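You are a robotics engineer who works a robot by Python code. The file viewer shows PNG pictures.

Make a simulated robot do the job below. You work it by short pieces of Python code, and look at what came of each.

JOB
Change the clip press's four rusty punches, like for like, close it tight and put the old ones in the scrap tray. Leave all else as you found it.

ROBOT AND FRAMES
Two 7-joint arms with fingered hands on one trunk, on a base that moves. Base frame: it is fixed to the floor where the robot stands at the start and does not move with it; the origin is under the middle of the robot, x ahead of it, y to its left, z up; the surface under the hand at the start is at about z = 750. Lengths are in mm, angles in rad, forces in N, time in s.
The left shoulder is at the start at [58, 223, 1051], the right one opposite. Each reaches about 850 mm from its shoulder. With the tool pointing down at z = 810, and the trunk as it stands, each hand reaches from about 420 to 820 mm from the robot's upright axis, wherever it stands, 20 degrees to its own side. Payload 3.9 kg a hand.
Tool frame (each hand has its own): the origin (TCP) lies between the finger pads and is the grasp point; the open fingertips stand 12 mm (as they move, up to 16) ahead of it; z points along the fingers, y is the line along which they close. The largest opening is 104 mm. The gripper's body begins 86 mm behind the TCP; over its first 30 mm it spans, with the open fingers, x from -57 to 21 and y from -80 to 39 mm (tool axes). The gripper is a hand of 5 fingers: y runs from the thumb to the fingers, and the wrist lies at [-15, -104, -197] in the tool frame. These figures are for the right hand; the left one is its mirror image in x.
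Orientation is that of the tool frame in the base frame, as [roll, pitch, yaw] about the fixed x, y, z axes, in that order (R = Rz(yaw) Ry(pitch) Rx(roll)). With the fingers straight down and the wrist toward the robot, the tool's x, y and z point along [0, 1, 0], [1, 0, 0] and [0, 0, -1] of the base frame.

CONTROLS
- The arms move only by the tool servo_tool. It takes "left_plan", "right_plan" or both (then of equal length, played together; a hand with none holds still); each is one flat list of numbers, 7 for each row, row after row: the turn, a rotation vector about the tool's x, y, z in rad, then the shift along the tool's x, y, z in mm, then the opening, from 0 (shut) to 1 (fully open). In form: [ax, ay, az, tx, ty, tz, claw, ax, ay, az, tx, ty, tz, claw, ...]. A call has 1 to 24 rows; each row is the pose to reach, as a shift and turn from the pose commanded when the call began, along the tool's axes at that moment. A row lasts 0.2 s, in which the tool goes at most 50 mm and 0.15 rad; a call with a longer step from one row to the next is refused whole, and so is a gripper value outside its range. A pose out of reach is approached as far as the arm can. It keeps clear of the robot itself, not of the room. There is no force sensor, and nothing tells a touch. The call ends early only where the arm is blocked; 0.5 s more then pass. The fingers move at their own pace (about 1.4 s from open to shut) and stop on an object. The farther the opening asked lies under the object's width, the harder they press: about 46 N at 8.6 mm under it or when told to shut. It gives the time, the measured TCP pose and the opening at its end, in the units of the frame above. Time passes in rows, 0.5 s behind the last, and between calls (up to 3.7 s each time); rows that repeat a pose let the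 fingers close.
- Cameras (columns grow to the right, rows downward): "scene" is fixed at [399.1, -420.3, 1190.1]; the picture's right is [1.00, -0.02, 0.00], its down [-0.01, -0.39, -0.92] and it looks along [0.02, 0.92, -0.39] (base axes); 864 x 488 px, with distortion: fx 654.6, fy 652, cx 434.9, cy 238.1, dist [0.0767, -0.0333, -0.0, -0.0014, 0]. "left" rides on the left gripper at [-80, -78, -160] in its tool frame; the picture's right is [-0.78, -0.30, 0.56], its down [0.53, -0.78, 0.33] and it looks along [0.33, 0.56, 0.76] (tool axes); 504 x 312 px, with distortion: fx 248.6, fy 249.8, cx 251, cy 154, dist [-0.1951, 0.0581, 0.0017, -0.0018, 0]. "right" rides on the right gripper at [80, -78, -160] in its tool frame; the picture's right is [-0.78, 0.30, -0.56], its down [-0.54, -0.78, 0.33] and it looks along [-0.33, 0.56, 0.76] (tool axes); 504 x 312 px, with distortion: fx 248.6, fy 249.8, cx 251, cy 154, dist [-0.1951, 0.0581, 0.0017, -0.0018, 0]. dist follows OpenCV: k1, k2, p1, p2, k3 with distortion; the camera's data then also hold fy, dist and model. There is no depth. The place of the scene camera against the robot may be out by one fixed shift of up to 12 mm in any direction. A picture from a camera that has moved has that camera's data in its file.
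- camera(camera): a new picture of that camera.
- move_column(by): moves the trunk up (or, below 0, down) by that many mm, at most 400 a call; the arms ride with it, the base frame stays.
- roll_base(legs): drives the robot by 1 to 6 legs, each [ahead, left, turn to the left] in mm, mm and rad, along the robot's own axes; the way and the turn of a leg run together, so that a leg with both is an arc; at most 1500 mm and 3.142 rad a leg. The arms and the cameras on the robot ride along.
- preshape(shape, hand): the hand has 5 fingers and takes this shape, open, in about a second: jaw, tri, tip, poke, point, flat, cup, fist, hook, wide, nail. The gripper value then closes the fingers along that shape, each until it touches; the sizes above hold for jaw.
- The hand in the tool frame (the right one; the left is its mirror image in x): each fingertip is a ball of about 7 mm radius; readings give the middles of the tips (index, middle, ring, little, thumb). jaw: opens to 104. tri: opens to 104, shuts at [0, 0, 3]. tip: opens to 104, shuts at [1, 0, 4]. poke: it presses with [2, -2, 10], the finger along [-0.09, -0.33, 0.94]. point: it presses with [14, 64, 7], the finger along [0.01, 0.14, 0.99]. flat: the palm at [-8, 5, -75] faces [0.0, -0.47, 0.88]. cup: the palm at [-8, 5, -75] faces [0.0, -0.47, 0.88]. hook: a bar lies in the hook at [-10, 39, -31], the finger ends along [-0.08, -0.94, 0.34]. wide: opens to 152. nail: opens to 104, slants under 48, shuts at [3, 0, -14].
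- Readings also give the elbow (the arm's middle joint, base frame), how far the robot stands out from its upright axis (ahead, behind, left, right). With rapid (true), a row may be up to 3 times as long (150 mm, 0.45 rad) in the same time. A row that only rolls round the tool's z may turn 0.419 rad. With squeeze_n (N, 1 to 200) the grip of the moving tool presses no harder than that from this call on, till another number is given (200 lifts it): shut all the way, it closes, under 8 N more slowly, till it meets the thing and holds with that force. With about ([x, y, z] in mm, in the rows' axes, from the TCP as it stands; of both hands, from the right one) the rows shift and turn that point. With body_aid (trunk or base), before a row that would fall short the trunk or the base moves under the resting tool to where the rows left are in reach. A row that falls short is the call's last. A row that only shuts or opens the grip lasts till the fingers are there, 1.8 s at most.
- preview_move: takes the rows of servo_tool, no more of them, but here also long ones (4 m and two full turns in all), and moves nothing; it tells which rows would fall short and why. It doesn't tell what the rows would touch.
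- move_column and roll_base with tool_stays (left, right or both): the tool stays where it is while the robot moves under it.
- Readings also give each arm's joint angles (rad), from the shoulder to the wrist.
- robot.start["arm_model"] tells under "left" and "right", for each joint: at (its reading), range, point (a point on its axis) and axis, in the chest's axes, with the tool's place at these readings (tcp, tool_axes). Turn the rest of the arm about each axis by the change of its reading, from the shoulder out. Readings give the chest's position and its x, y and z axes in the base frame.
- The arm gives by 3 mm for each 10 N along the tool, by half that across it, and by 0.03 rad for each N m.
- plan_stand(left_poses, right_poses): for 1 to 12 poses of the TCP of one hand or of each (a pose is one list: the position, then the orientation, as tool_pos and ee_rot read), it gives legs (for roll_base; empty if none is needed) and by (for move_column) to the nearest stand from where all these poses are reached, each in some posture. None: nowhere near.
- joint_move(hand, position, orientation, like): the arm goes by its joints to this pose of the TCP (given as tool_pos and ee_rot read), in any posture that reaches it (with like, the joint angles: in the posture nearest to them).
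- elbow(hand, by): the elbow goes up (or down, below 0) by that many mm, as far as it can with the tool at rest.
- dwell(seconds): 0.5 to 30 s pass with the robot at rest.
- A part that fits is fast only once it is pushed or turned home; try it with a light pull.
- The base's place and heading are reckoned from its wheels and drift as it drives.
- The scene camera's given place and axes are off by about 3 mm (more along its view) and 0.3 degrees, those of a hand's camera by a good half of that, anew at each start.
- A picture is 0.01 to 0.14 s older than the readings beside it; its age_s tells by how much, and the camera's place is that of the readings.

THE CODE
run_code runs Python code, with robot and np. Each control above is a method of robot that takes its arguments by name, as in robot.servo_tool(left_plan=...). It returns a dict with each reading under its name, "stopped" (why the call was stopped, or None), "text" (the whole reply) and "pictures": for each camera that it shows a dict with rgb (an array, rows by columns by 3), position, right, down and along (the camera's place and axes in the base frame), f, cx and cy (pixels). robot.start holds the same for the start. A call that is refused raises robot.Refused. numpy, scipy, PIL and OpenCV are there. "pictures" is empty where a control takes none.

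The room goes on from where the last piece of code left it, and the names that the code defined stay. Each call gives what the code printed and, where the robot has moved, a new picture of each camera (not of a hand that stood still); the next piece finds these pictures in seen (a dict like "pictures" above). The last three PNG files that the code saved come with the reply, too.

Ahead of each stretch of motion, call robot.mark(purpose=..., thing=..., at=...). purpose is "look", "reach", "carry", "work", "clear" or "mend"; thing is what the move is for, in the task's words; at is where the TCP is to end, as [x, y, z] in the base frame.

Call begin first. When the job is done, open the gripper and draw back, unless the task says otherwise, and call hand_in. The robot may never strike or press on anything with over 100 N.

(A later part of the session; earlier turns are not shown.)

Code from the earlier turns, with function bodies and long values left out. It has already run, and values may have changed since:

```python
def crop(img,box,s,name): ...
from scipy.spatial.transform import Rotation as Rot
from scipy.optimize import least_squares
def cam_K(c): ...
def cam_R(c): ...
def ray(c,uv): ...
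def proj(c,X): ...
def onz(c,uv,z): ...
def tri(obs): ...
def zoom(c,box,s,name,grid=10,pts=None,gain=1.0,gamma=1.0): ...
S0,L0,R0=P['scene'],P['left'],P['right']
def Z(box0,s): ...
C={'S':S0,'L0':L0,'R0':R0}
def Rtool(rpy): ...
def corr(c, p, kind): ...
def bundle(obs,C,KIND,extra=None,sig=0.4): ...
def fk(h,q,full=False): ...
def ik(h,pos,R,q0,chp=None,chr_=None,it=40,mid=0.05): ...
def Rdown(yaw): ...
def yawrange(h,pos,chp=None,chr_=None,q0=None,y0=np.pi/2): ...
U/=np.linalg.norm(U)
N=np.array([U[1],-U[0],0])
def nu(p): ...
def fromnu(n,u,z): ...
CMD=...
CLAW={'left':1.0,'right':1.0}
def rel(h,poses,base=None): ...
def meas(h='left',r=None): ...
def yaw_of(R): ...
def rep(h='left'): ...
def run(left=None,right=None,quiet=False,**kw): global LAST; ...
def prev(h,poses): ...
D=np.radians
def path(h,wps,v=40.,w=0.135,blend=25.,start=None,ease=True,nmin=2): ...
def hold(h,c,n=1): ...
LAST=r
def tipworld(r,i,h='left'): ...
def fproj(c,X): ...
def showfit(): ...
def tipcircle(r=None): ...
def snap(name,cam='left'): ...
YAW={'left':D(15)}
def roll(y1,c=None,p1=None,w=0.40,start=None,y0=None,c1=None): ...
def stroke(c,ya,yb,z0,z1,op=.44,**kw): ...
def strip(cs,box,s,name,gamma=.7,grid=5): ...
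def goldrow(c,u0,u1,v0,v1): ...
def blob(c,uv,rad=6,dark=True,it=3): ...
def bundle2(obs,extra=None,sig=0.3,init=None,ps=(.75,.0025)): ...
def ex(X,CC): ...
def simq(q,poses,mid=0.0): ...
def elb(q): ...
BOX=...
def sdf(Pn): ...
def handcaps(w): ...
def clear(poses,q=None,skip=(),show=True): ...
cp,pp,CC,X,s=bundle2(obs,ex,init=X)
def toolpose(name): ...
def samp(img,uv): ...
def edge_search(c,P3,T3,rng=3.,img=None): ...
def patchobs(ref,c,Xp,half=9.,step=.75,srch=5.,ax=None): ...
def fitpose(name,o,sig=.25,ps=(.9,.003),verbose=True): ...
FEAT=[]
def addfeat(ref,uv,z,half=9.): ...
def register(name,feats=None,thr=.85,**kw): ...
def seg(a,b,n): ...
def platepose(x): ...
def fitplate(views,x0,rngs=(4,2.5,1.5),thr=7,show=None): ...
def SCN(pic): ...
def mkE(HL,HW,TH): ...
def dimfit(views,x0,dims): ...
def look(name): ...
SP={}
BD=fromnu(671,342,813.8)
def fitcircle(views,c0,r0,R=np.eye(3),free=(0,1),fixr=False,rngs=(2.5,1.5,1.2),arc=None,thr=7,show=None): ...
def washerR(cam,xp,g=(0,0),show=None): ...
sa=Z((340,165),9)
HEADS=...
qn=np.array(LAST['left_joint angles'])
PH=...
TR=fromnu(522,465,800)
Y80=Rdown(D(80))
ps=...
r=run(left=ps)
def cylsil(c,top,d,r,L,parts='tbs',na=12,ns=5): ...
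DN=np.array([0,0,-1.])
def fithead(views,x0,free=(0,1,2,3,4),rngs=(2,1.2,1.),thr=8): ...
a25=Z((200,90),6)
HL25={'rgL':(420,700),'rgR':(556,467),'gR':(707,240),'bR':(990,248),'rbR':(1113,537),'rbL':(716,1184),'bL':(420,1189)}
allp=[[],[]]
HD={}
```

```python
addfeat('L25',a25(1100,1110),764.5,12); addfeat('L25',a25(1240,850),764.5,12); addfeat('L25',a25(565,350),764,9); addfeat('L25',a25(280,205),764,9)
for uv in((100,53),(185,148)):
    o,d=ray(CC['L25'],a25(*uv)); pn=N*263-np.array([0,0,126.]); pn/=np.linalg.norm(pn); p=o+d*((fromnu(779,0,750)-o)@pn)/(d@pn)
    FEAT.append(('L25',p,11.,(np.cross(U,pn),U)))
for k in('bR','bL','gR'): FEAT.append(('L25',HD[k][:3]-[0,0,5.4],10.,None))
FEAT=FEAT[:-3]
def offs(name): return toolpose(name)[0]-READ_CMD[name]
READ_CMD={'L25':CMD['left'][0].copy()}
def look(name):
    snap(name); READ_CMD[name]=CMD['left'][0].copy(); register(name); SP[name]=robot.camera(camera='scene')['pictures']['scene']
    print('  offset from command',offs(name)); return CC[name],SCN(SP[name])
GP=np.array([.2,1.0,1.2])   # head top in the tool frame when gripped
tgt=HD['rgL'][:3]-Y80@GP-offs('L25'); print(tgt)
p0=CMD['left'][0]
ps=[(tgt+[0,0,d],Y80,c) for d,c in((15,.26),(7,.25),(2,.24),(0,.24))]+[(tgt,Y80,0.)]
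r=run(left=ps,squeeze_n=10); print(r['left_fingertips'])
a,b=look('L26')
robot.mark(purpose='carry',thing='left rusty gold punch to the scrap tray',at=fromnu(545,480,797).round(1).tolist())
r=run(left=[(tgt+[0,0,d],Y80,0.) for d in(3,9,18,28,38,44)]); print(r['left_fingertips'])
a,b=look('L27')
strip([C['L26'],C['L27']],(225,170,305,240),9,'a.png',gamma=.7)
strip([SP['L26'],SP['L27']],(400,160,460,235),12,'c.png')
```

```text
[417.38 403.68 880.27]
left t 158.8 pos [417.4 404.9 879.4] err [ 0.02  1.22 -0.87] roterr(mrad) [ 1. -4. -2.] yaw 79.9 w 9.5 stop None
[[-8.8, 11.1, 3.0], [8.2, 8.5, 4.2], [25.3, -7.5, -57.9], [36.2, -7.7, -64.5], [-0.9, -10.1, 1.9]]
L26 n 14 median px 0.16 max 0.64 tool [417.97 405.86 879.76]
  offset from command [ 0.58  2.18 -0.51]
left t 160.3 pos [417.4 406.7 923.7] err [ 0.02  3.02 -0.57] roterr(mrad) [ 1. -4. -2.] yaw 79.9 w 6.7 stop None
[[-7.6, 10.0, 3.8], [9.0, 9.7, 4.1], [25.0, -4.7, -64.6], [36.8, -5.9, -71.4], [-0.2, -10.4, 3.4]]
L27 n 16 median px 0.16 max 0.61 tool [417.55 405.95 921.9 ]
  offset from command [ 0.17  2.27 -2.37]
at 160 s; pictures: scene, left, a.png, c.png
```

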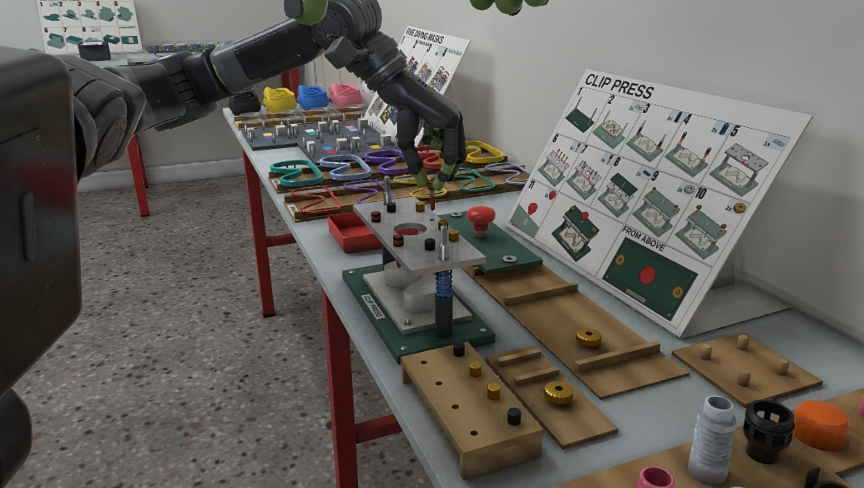

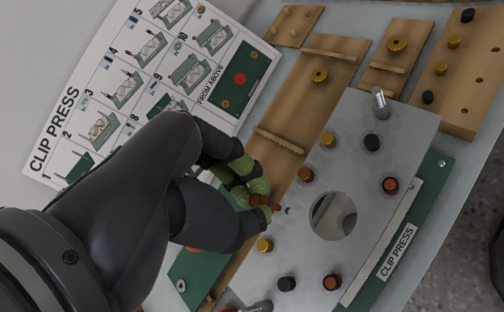

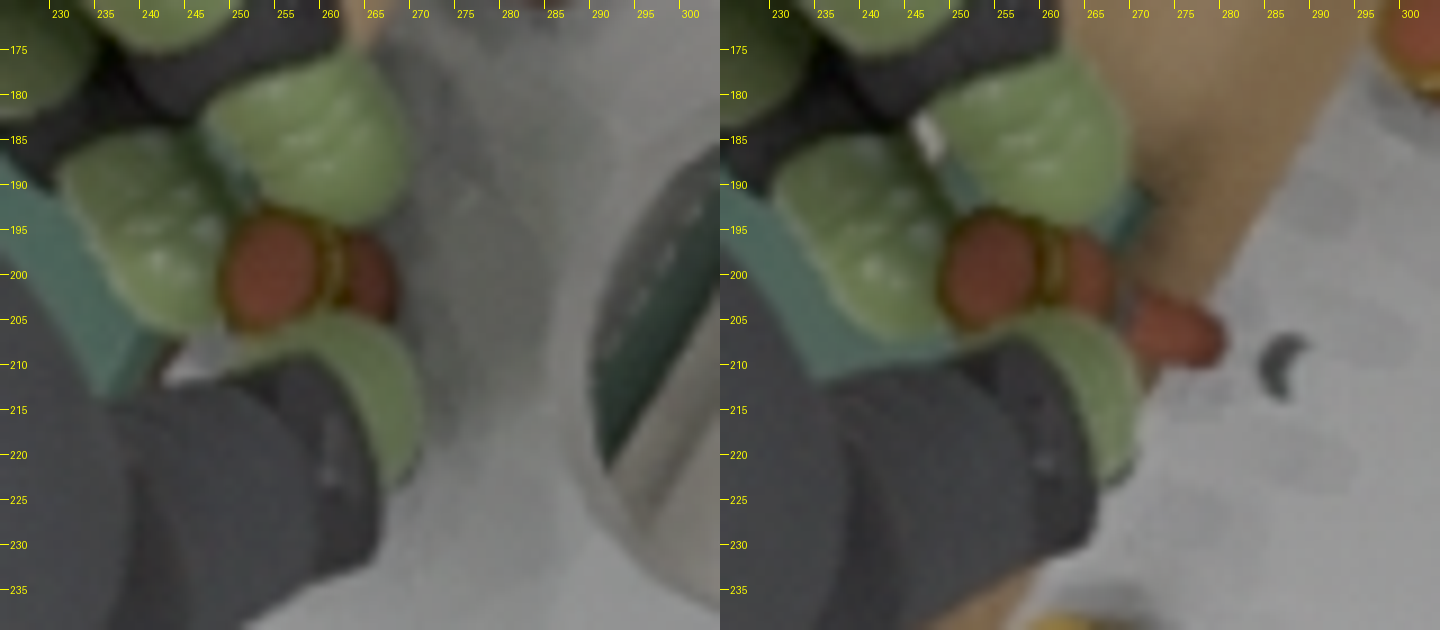

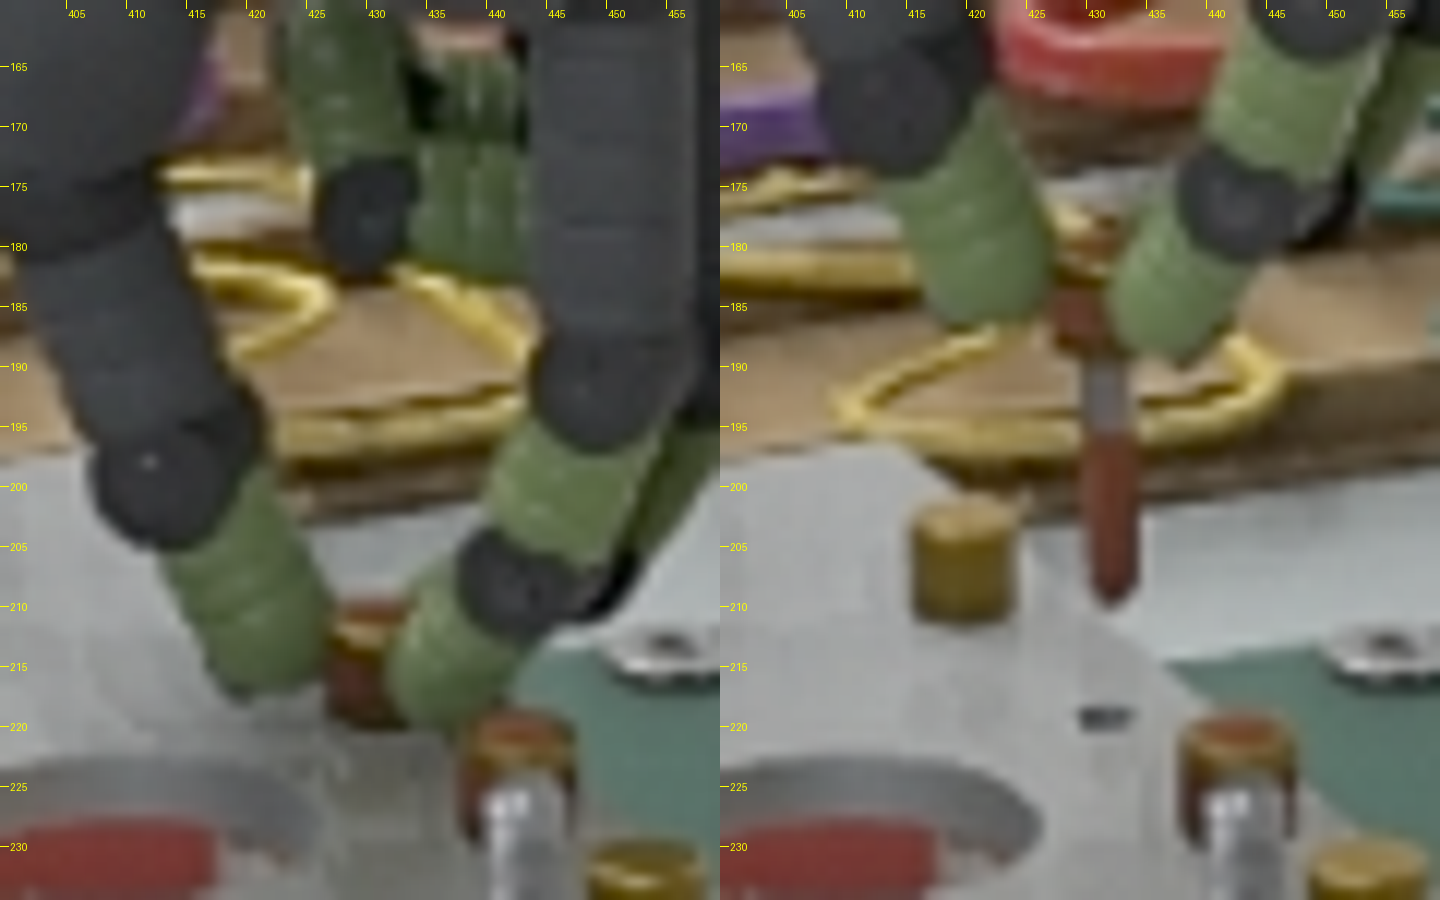

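```python
for uv in((318,72),(408,68),(405,151),(305,143)): print(nu(onz(CC['L8'],uv,782)))
T1=fromnu(550,482,797.5); p0=CMD['left'][0]
ps=path('left',[(p0+[0,0,26],None,0),(fromnu(548,400,945),None,0),(T1+[0,0,75],None,0),(T1+[0,0,8],None,0),(T1,None,0)],blend=45)
clear(ps); print(prev('left',ps)[:40])
r=run(left=ps); print(r['left_joint angles'])
snap('L28'); zoom(C['L28'],(180,100,440,312),5,'a.png',gamma=.7)
zoom(robot.camera(camera='scene')['pictures']['scene'],(310,160,430,270),9,'c.png',gamma=0.7)
```

```text
[466.61 522.39 782.  ]
[593.04 517.02 782.  ]
[594.73 404.73 782.  ]
[468.79 407.3  782.  ]
rows 11 q_end [-0.29  1.04  0.94  1.47  1.44 -1.4  -0.69] elbow [  1. 514. 908.] max ik err 0.0 [(('index', 'tray'), 10, 10), (('thumb', 'tray'), 16, 10), (('index2', 'tray'), 30, 10), (('mid', 'tray'), 30, 10), (('thumb', 'studL'), 42, 2)]
every row is in reach
left fingertips at
left t 162.9 pos [340.4 649.9 797.4] err [ 1.5   1.85 -0.1 ] roterr(mrad) [-0. -2. -2.] yaw 79.9 w 6.6 stop None
[-0.283, 1.04, 0.941, 1.461, 1.443, -1.398, -0.698]
at 163 s; pictures: scene, left, a.png, c.png
```

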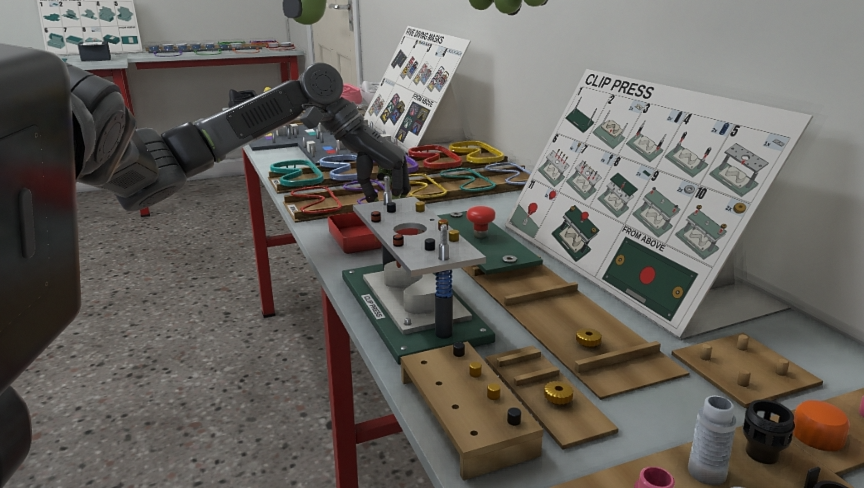

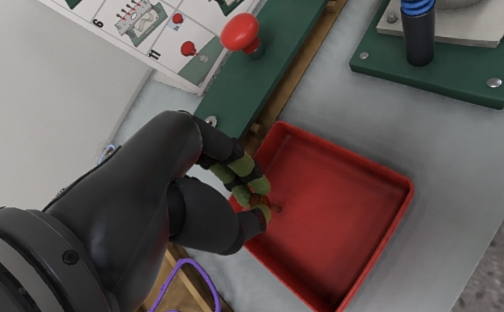

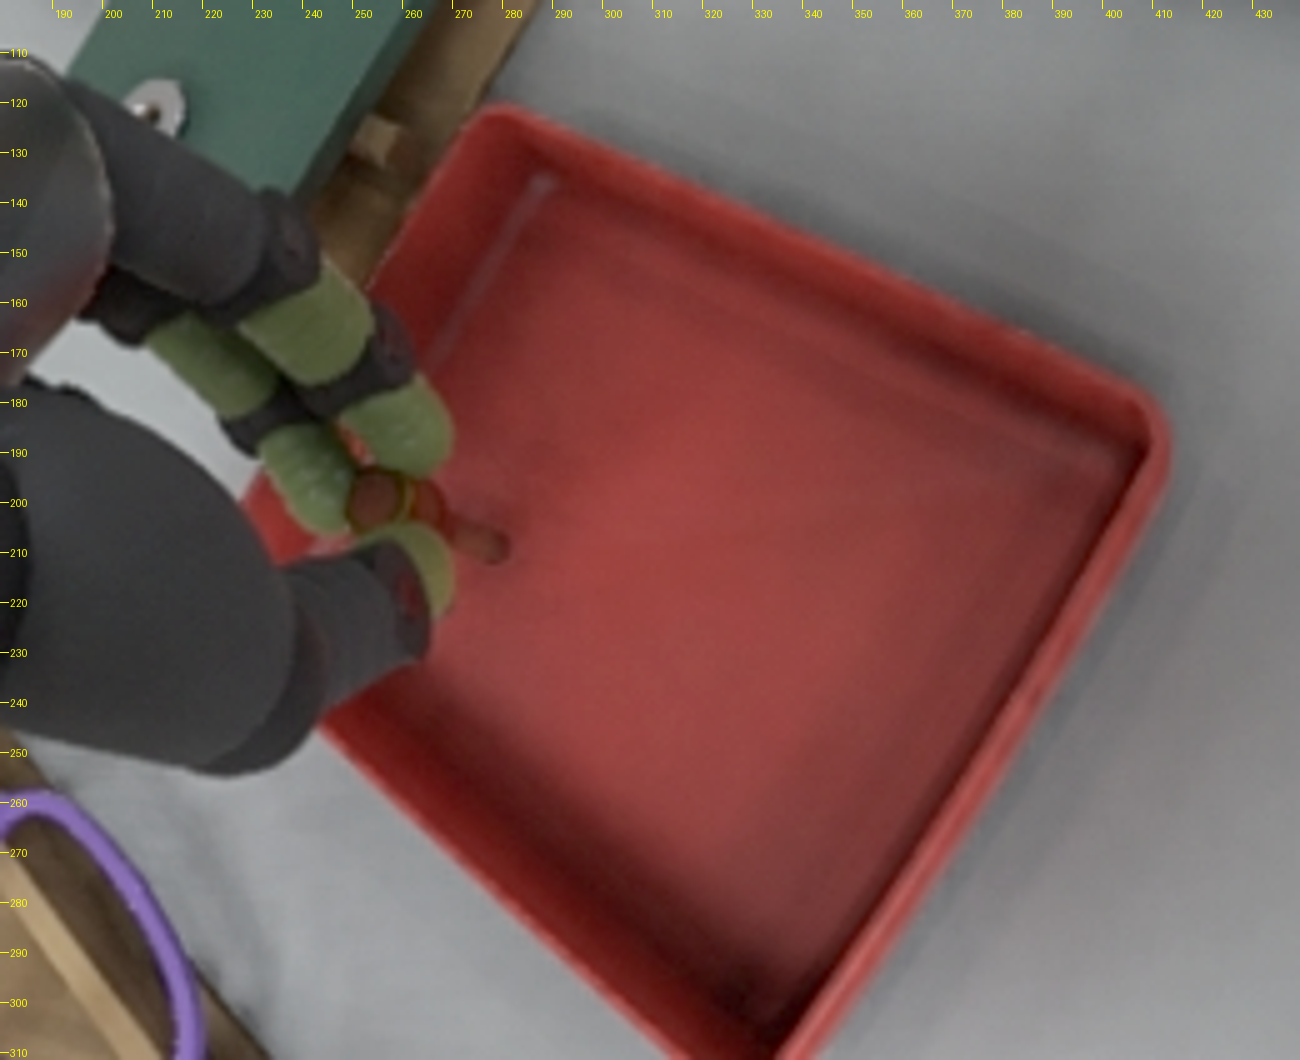

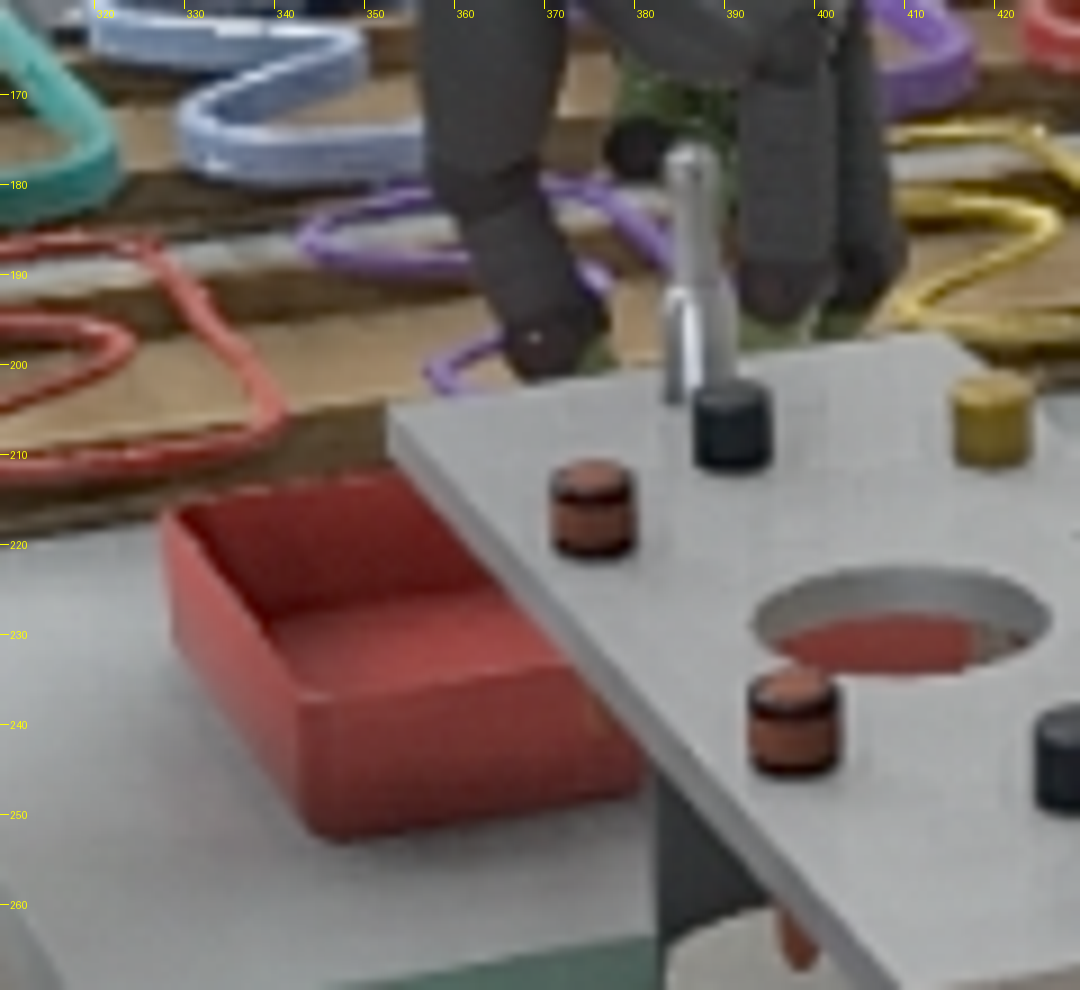

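```python
robot.mark(purpose='clear',thing='left rusty gold punch in the scrap tray',at=(T1+[0,0,60]).round(1).tolist())
r=run(left=hold('left',.30)); snap('L29')
OF=np.array([.6,1.5,-.6])
def topunch(k,Rk=Y80,OF=OF,name=''):
    tgt=HD[k][:3]-Rk@GP-OF; p0=CMD['left'][0]; n_=nu(tgt)[0]
    robot.mark(purpose='reach',thing=name,at=tgt.round(1).tolist())
    ps=path('left',[(np.r_[p0[:2],900],None,.27),(fromnu((n_+nu(p0)[0])/2,385,948),Rk,.25),(tgt+[0,0,66],Rk,.25),(tgt+[0,0,6],Rk,.24),(tgt,Rk,.24)],blend=45)
    clear(ps); return tgt,ps
tgt,ps=topunch('rgR',name='right rusty gold punch')
r=run(left=ps); a,b=look('L30'); print('head in tool',toolpose('L30')[1].T@(HD['rgR'][:3]-toolpose('L30')[0]))
zoom(C['L29'],(180,100,440,312),4,'b.png',gamma=.7)
zoom(C['L30'],(215,150,345,260),8,'a.png',gamma=.7)
```

```text
left t 164.7 pos [340.3 649.6 797.7] err [1.4  1.55 0.2 ] roterr(mrad) [-0. -2. -2.] yaw 79.9 w 32.6 stop None
rows 13 q_end [-0.42  1.53  0.7   2.18  1.34 -1.1   0.47] elbow [  70.  551. 1042.] max ik err 0.0 [(('index', 'plates'), 9, 12), (('thumb', 'plates'), 14, 12), (('index2', 'plates'), 30, 12), (('index', 'tray'), 30, 0), (('mid', 'plates'), 34, 12)]
left t 167.8 pos [431.9 369.1 878.7] err [ 1.08  1.71 -1.67] roterr(mrad) [-0. -2. -2.] yaw 79.9 w 24.2 stop None
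L30 n 11 median px 0.18 max 0.43 tool [431.45 369.94 878.07]
  offset from command [ 0.63  2.55 -2.3 ]
head in tool [-0.83  1.15 -0.5 ]
at 168 s; pictures: scene, left, b.png, a.png
```

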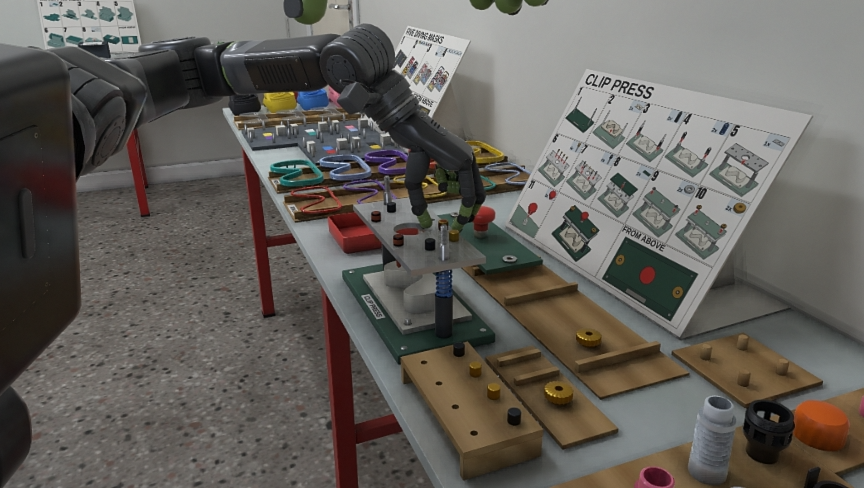

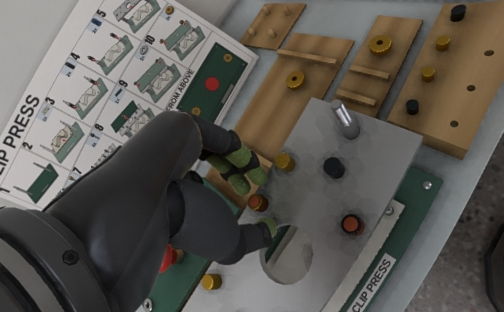

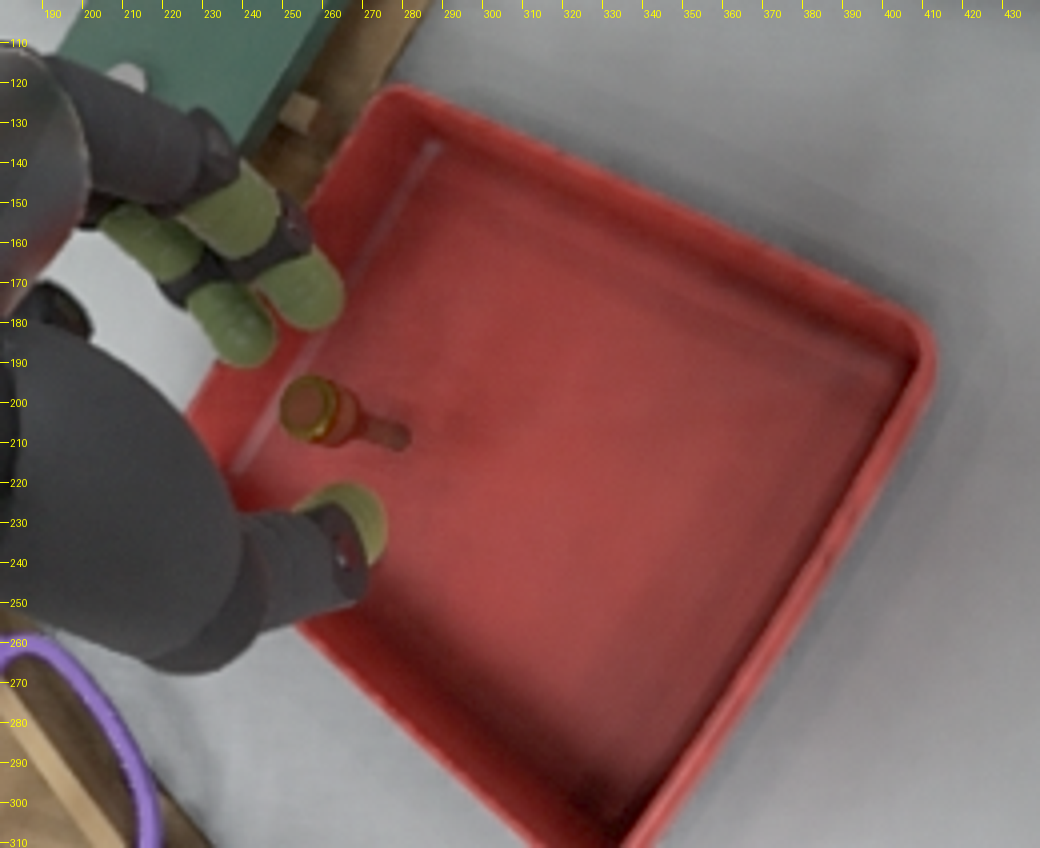

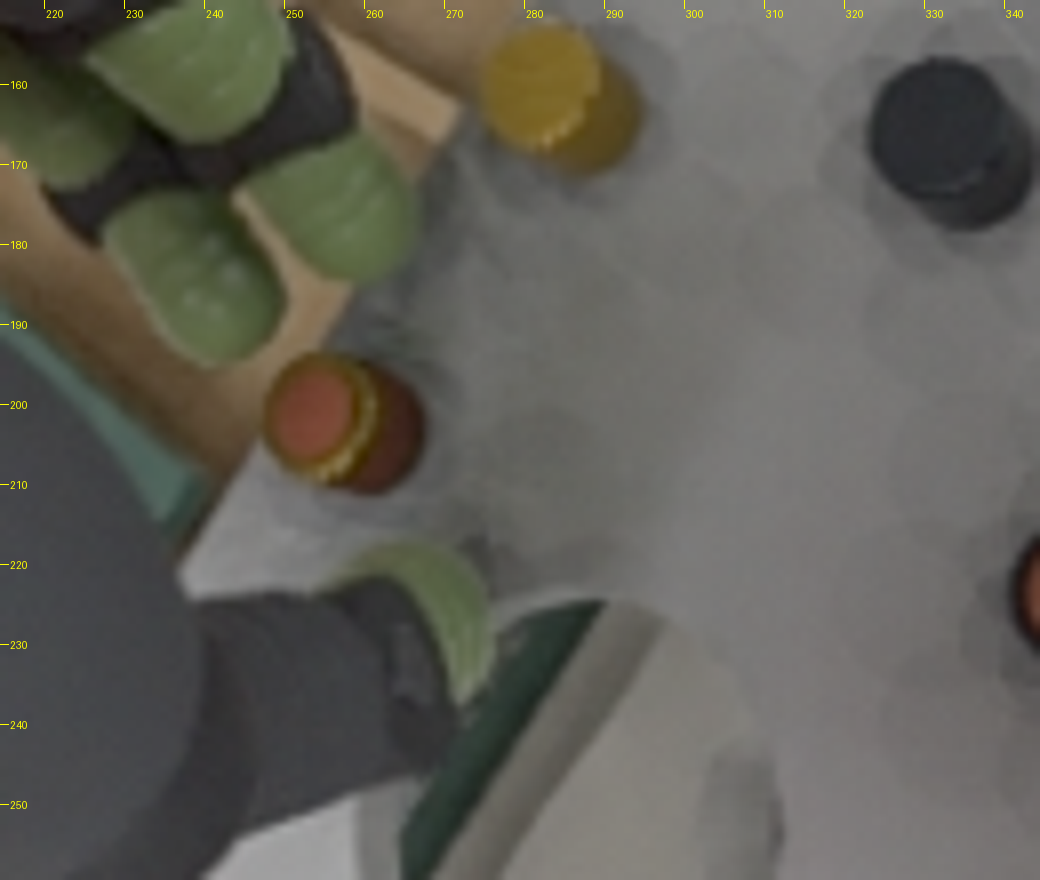

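```python
t2=tgt+[0,0,1.2]
r=run(left=[(t2,Y80,.2),(t2,Y80,0.)]); print(r['left_fingertips'])
T2=fromnu(545,440,798.5); RL=Rot.from_rotvec(-U*D(14)).as_matrix()@Y80
robot.mark(purpose='carry',thing='right rusty gold punch to the scrap tray',at=T2.round(1).tolist())
up=[(t2+[0,0,d],Y80,0.) for d in(3,10,20,32,46)]
r=run(left=up); a,b=look('L31')
strip([SP['L31']],(410,160,470,240),9,'c.png')
p0=CMD['left'][0]
ps=path('left',[(p0+[0,0,22],None,0),(fromnu(556,400,945),None,0),(fromnu(570,482,880),None,0),(fromnu(570,482,816),None,0)],blend=45)
ps+=path('left',[(fromnu(538,482,816),None,0),(fromnu(543,452,812),RL,0),(T2,RL,0)],start=ps[-1],v=12,blend=10,w=.1)
clear(ps); r=run(left=ps); snap('L32')
robot.mark(purpose='clear',thing='right rusty gold punch in the scrap tray',at=(T2+[0,0,60]).round(1).tolist())
r=run(left=hold('left',.34)); snap('L33')
strip([C['L32'],C['L33']],(200,100,420,312),3.5,'a.png',gamma=.7,grid=20)
```

```text
left t 169.1 pos [430.4 368.8 880.2] err [-0.42  1.41 -1.37] roterr(mrad) [-0. -2. -2.] yaw 79.9 w 13.6 stop None
[[-8.3, 17.4, 3.2], [8.3, 7.6, 4.1], [25.2, -7.1, -54.5], [36.2, -8.3, -62.5], [0.7, -18.9, 2.7]]
left t 170.9 pos [430.4 367.9 926.3] err [-0.42  0.51 -1.27] roterr(mrad) [-0. -2. -2.] yaw 79.9 w 0.4 stop None
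L31 n 11 median px 0.14 max 0.44 tool [430.7  367.82 924.79]
  offset from command [-0.12  0.43 -2.78]
rows 21 q_end [-0.25  0.79  1.01  1.75  1.33 -1.3  -0.71] elbow [-21. 468. 846.] max ik err 0.0 [(('thumb', 'tray'), 11, 20), (('index', 'tray'), 14, 20), (('index2', 'tray'), 36, 20), (('thumb2', 'tray'), 37, 20), (('mid', 'tray'), 38, 20)]
left t 175.7 pos [348.7 609.5 798.6] err [-0.7   2.42  0.1 ] roterr(mrad) [-2.  2. -1.] yaw 80.7 w 0.4 stop None
left t 177.1 pos [348.8 609.1 797.5] err [-0.6   2.02 -1.  ] roterr(mrad) [ 2.  2. -0.] yaw 80.7 w 35.4 stop None
at 177 s; pictures: scene, left, c.png, a.png
```

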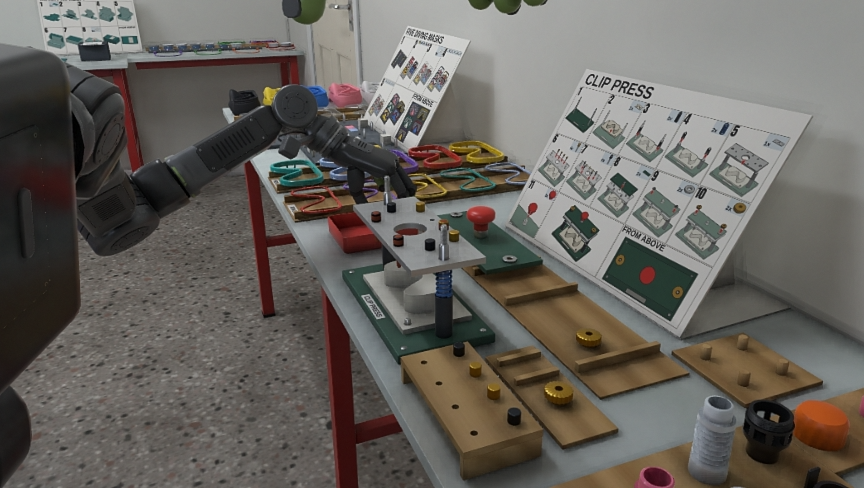

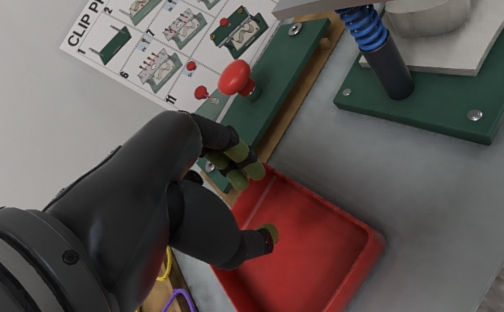

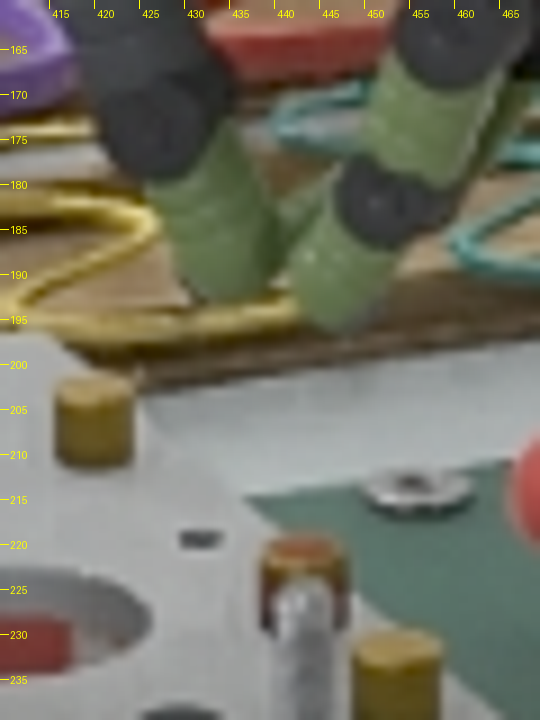

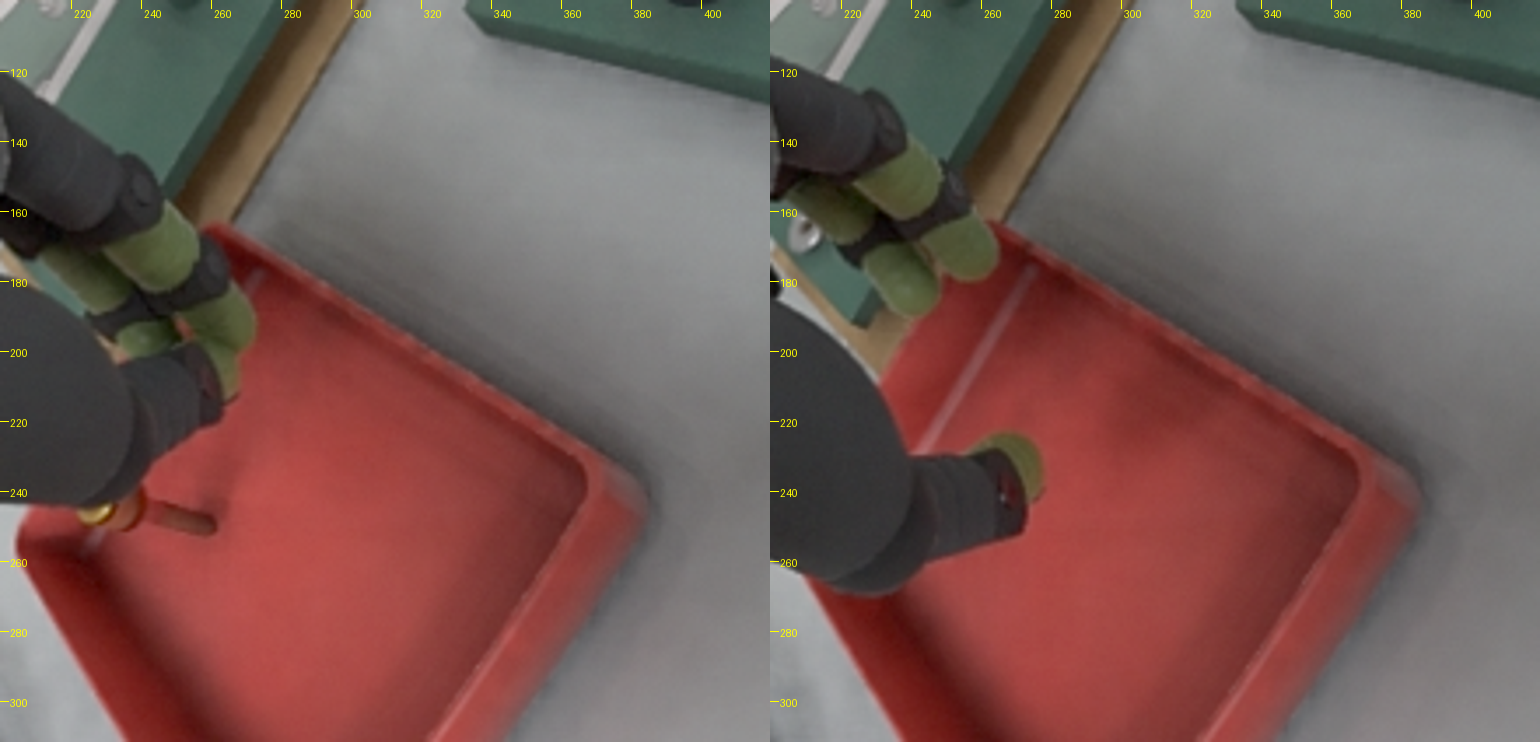

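```python
OF=np.array([.6,2.0,-2.3])
tgt=HD['rgR'][:3]-Y80@GP-OF+[0,0,.5]; p0=CMD['left'][0]
robot.mark(purpose='mend',thing='right rusty gold punch, after a missed grip',at=tgt.round(1).tolist())
ps=path('left',[(np.r_[p0[:2],900],Y80,.27),(fromnu(542,380,948),Y80,.25),(tgt+[0,0,66],Y80,.25),(tgt+[0,0,6],Y80,.24),(tgt,Y80,.24)],blend=45)
clear(ps); r=run(left=ps); a,b=look('L34')
def inhand(name,p): 
    tp,tR=toolpose(name); return tR.T@(p-tp)
print('head in tool',inhand('L34',HD['rgR'][:3]),r['left_fingertips'])
x,m,pts=fithead([a],HD['rgR'],free=(0,1)); print(nu(x[:3]),m,inhand('L34',x[:3]))
zoom(SP['L34'],(410,190,470,250),14,'c.png',gamma=.7,grid=5)
```

```text
rows 13 q_end [-0.44  1.54  0.73  2.18  1.34 -1.1   0.47] elbow [  71.  551. 1044.] max ik err 0.0 [(('index', 'plates'), 11, 12), (('thumb', 'plates'), 17, 12), (('thumb', 'tray'), 29, 0), (('index2', 'plates'), 32, 12), (('index', 'tray'), 34, 0)]
left t 180.1 pos [431.  369.  881.3] err [ 0.18  2.11 -1.27] roterr(mrad) [-2. -0. -1.] yaw 79.9 w 23.3 stop None
L34 n 11 median px 0.14 max 0.28 tool [430.42 367.76 880.5 ]
  offset from command [-0.4   0.87 -2.08]
head in tool [1.5  1.78 1.92] [[-9.1, 18.2, 4.4], [9.5, 20.2, 3.8], [25.0, -7.0, -54.6], [36.5, -7.9, -61.3], [0.2, -20.8, 3.7]]
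[536.68 187.51 878.57] 0.13631896374126112 [1.26 2.18 1.92]
at 180 s; pictures: scene, left, c.png
```

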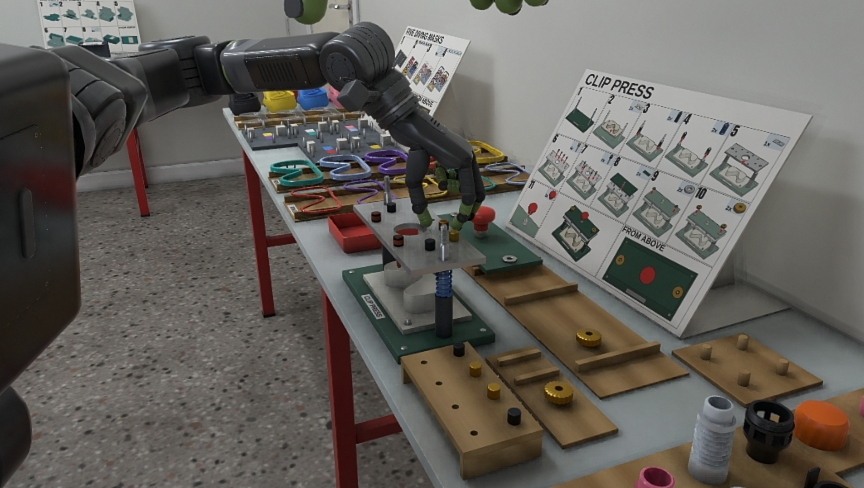

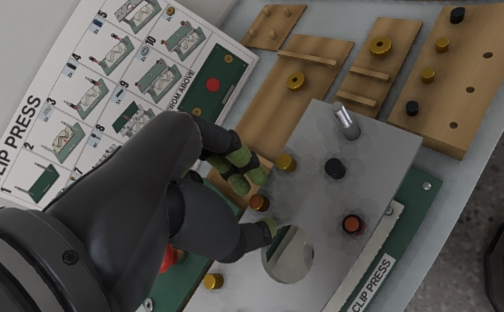

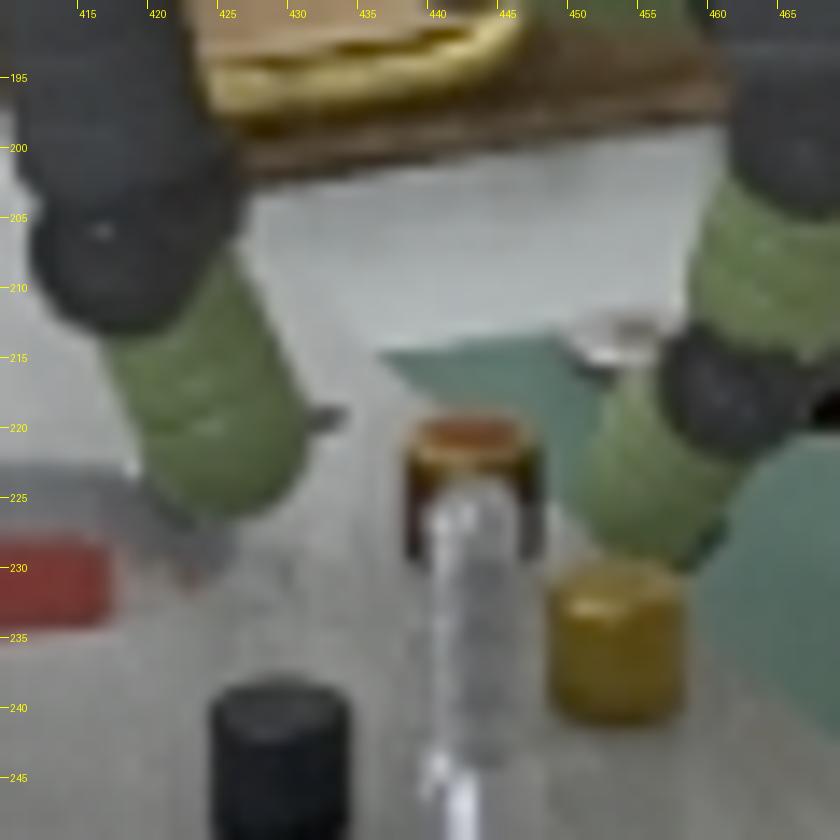

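```python
def gripped():
    t=np.array(LAST['left_fingertips']); ok=(-13<t[4,1]<-8) and 6<t[0,1]<13.5 and 6<t[1,1]<13.5 and (t[:2,1].mean()-t[4,1])>17.5
    print('tips',t[[0,1,4]].tolist(),'grip ok' if ok else 'GRIP BAD'); return ok
def closeon(name,head,want=np.array([.2,1.0,1.6]),ztol=.5):
    e=inhand(name,head)-want; print('error in tool',e)
    if abs(e[2])<ztol: e[2]=0
    if np.hypot(e[0],e[1])<.6: e[:2]=0
    t=CMD['left'][0]+CMD['left'][1]@e; R=CMD['left'][1]
    run(left=([(t,R,CLAW['left'])] if np.abs(e).max()>0 else [])+[(t,R,0.)]); return t
def pull(t,hs=(3,10,20,32,46)):
    R=CMD['left'][1]; run(left=[(t+[0,0,d],R,0.) for d in hs])
t2=closeon('L34',x[:3])
if gripped():
    robot.mark(purpose='carry',thing='right rusty gold punch to the scrap tray',at=T2.round(1).tolist())
    pull(t2); gripped(); a,b=look('L35')
    strip([SP['L35']],(410,160,470,240),9,'c.png')
```

```text
error in tool [1.06 1.18 0.32]
left t 181.6 pos [433.  369.1 881.5] err [ 0.83  1.37 -1.07] roterr(mrad) [-0. -1. -1.] yaw 79.9 w 1.7 stop None
tips [[-8.9, 10.0, 4.8], [9.3, 9.7, 4.1], [0.3, -10.1, 3.4]] grip ok
left t 183.1 pos [432.2 370.9 929.6] err [0.03 3.17 1.03] roterr(mrad) [-0. -3. -1.] yaw 79.9 w 0.5 stop None
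tips [[-8.9, 10.0, 4.8], [7.5, 10.0, 3.8], [1.5, -10.2, 2.7]] grip ok
L35 n 11 median px 0.13 max 0.60 tool [431.95 370.72 929.04]
  offset from command [-0.22  2.99  0.47]
at 183 s; pictures: scene, left, c.png
```

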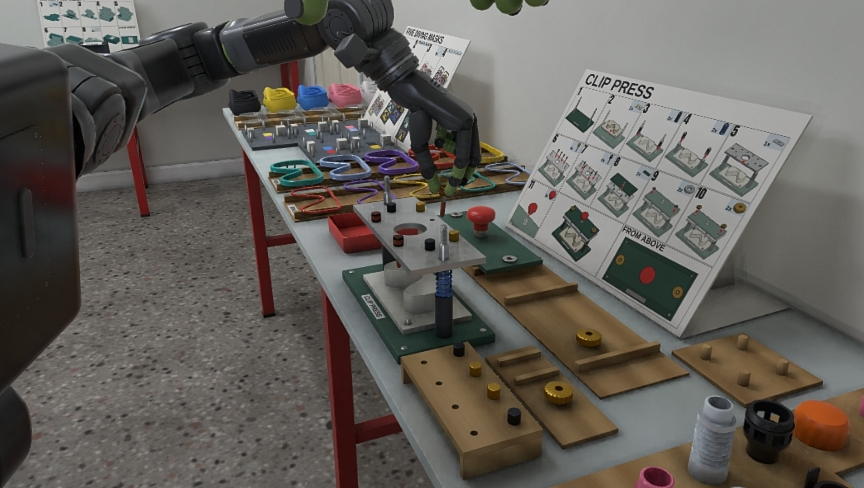

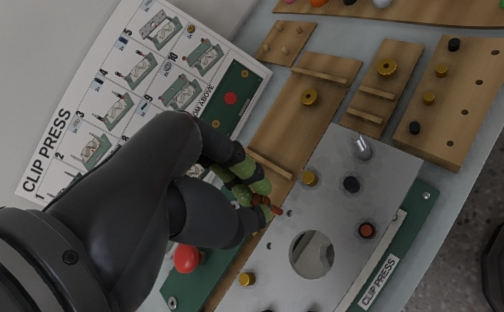

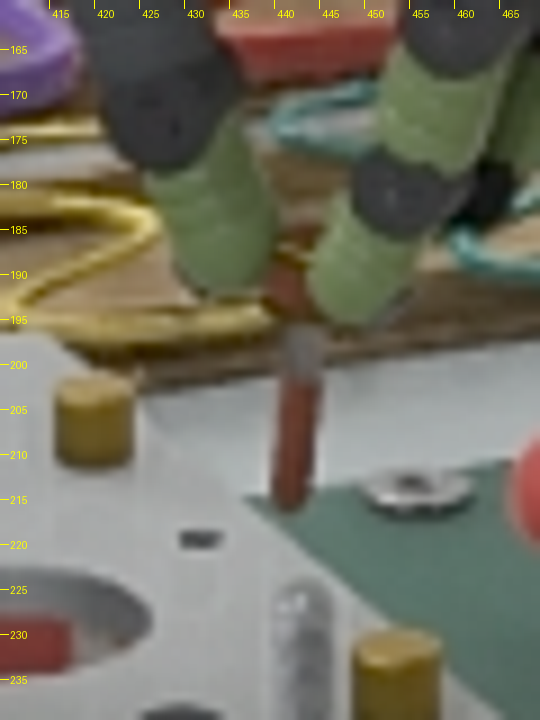

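```python
p0=CMD['left'][0]
ps=path('left',[(p0+[0,0,20],None,0),(fromnu(556,400,945),None,0),(fromnu(572,481,880),None,0),(fromnu(572,481,816),None,0)],blend=45)
ps+=path('left',[(fromnu(538,481,816),None,0),(fromnu(543,452,812),RL,0),(T2,RL,0)],start=ps[-1],v=12,blend=10,w=.1)
clear(ps); r=run(left=ps); snap('L36'); gripped()
robot.mark(purpose='clear',thing='right rusty gold punch in the scrap tray',at=(T2+[0,0,60]).round(1).tolist())
r=run(left=hold('left',.34)); snap('L37')
strip([C['L36'],C['L37']],(200,100,420,312),3.5,'a.png',gamma=.7,grid=20)
```

```text
rows 21 q_end [-0.28  0.8   1.01  1.75  1.35 -1.27 -0.71] elbow [-27. 471. 852.] max ik err 0.0 [(('thumb', 'tray'), 11, 20), (('index', 'tray'), 14, 20), (('index2', 'tray'), 36, 20), (('thumb2', 'tray'), 37, 20), (('mid', 'tray'), 38, 20)]
left t 187.6 pos [349.4 609.5 798.2] err [ 0.    2.42 -0.3 ] roterr(mrad) [-1.  4. -0.] yaw 80.7 w 0.4 stop None
tips [[-10.1, 9.5, 4.3], [8.9, 9.5, 4.1], [0.1, -8.6, 4.5]] grip ok
left t 189.1 pos [349.2 609.3 798.1] err [-0.2   2.22 -0.4 ] roterr(mrad) [-2.  4.  2.] yaw 80.8 w 35.8 stop None
at 189 s; pictures: scene, left, a.png
```

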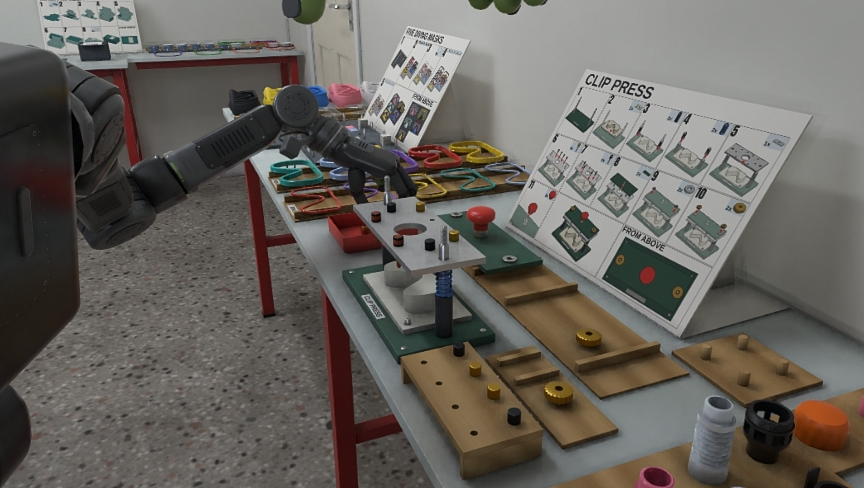

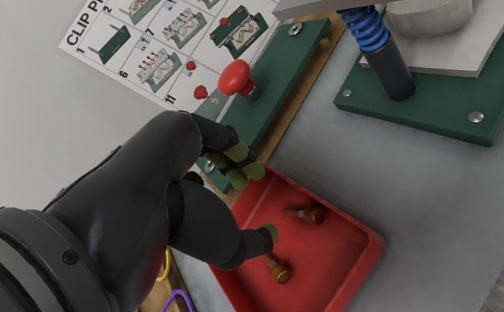

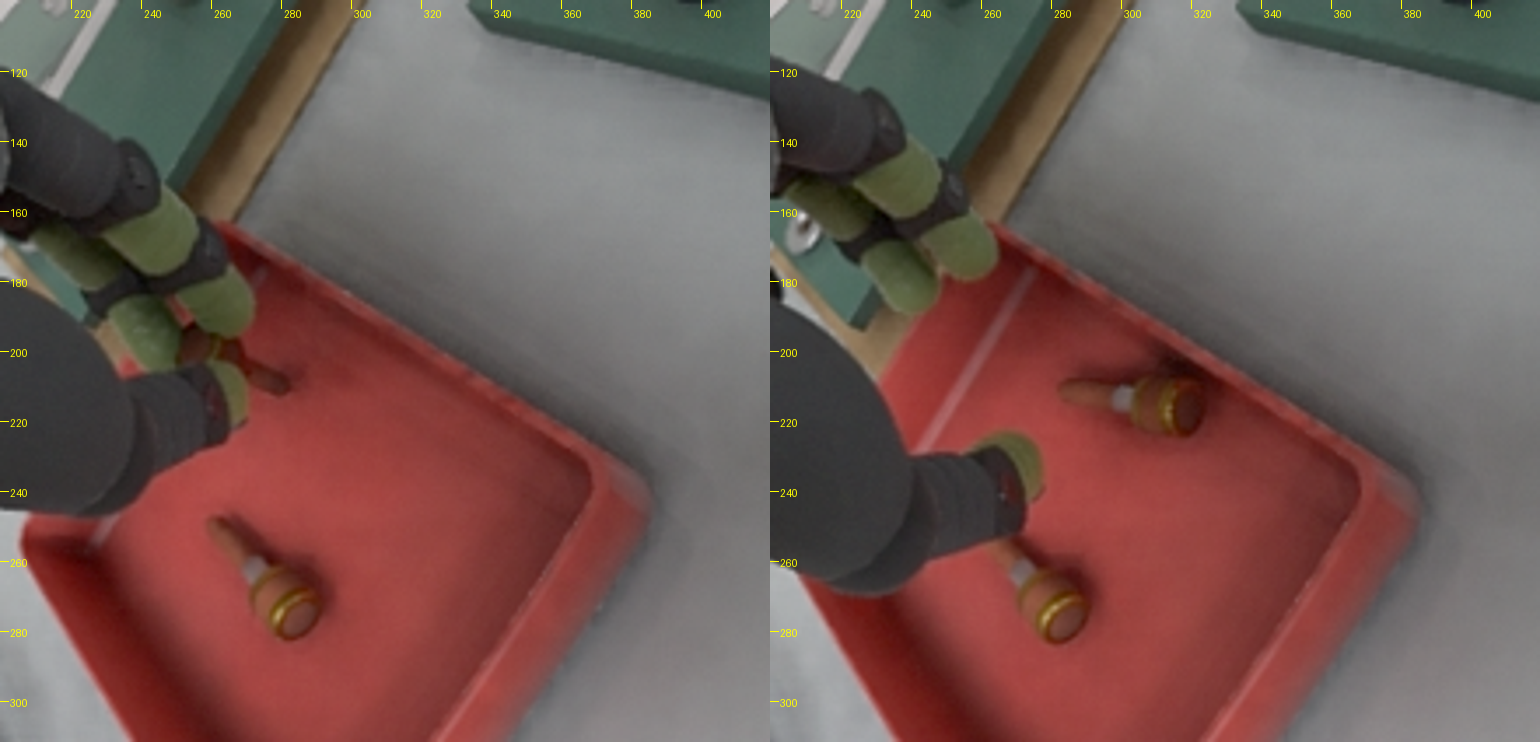

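```python
c37=corr(C['L37'],cp['left'],0)
for uv in((281,272),(260,248),(314,215),(283,211)): print(nu(onz(c37,uv,758)))
Y70=Rdown(D(70)); OF=np.array([.3,1.8,-1.6])
def topunch(k,Rk,OF,name):
    tgt=HD[k][:3]-Rk@np.array([.2,1,1.8])-OF; p0=CMD['left'][0]; n_=nu(tgt)[0]
    robot.mark(purpose='reach',thing=name,at=tgt.round(1).tolist())
    ps=path('left',[(np.r_[p0[:2],900],Rk,.27),(fromnu((n_+nu(p0)[0])/2,385,950),Rk,.25),(tgt+[0,0,68],Rk,.25),(tgt+[0,0,6],Rk,.24),(tgt,Rk,.24)],blend=45)
    clear(ps); return tgt,ps
tgt,ps=topunch('rbL',Y70,OF,'left rusty black punch')
r=run(left=ps); a,b=look('L38')
x,m,pts=fithead([a],HD['rbL'],free=(0,1)); print(nu(x[:3]),m,inhand('L38',x[:3]))
t2=closeon('L38',x[:3])
T3=fromnu(528,462,798.5)
if gripped():
    robot.mark(purpose='carry',thing='left rusty black punch to the scrap tray',at=T3.round(1).tolist())
    pull(t2); gripped(); a,b=look('L39')
    strip([SP['L39']],(345,150,415,230),9,'c.png'); zoom(C['L39'],(225,170,305,240),9,'a.png',gamma=.7)
```

```text
[519.14 481.26 758.  ]
[552.04 480.57 758.  ]
[521.74 427.81 758.  ]
[552.09 440.84 758.  ]
rows 11 q_end [-0.42  1.11  0.99  2.28  1.48 -1.43  0.  ] elbow [ -7. 524. 935.] max ik err 0.0 [(('index', 'plates'), 10, 10), (('thumb', 'plates'), 19, 10), (('ring2', 'studL'), 26, 10), (('ring', 'studL'), 26, 10), (('index2', 'plates'), 30, 10)]
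left t 191.8 pos [341.7 402.7 880.4] err [-0.96  1.14 -1.2 ] roterr(mrad) [-1.  2.  1.] yaw 70.1 w 25.4 stop None
L38 n 11 median px 0.14 max 0.86 tool [340.52 403.37 880.11]
  offset from command [-2.14  1.82 -1.48]
[466.57 251.42 878.2 ] 0.156970214512969 [0.87 3.76 1.9 ]
error in tool [0.67 2.76 0.3 ]
left t 193.7 pos [345.  402.6 880.8] err [-0.48  1.36 -0.8 ] roterr(mrad) [-1.  2.  3.] yaw 70.2 w 4.1 stop None
tips [[-9.4, 10.3, 3.8], [9.9, 5.8, 3.6], [0.1, -10.5, 3.9]] GRIP BAD
at 194 s; pictures: scene, left
```

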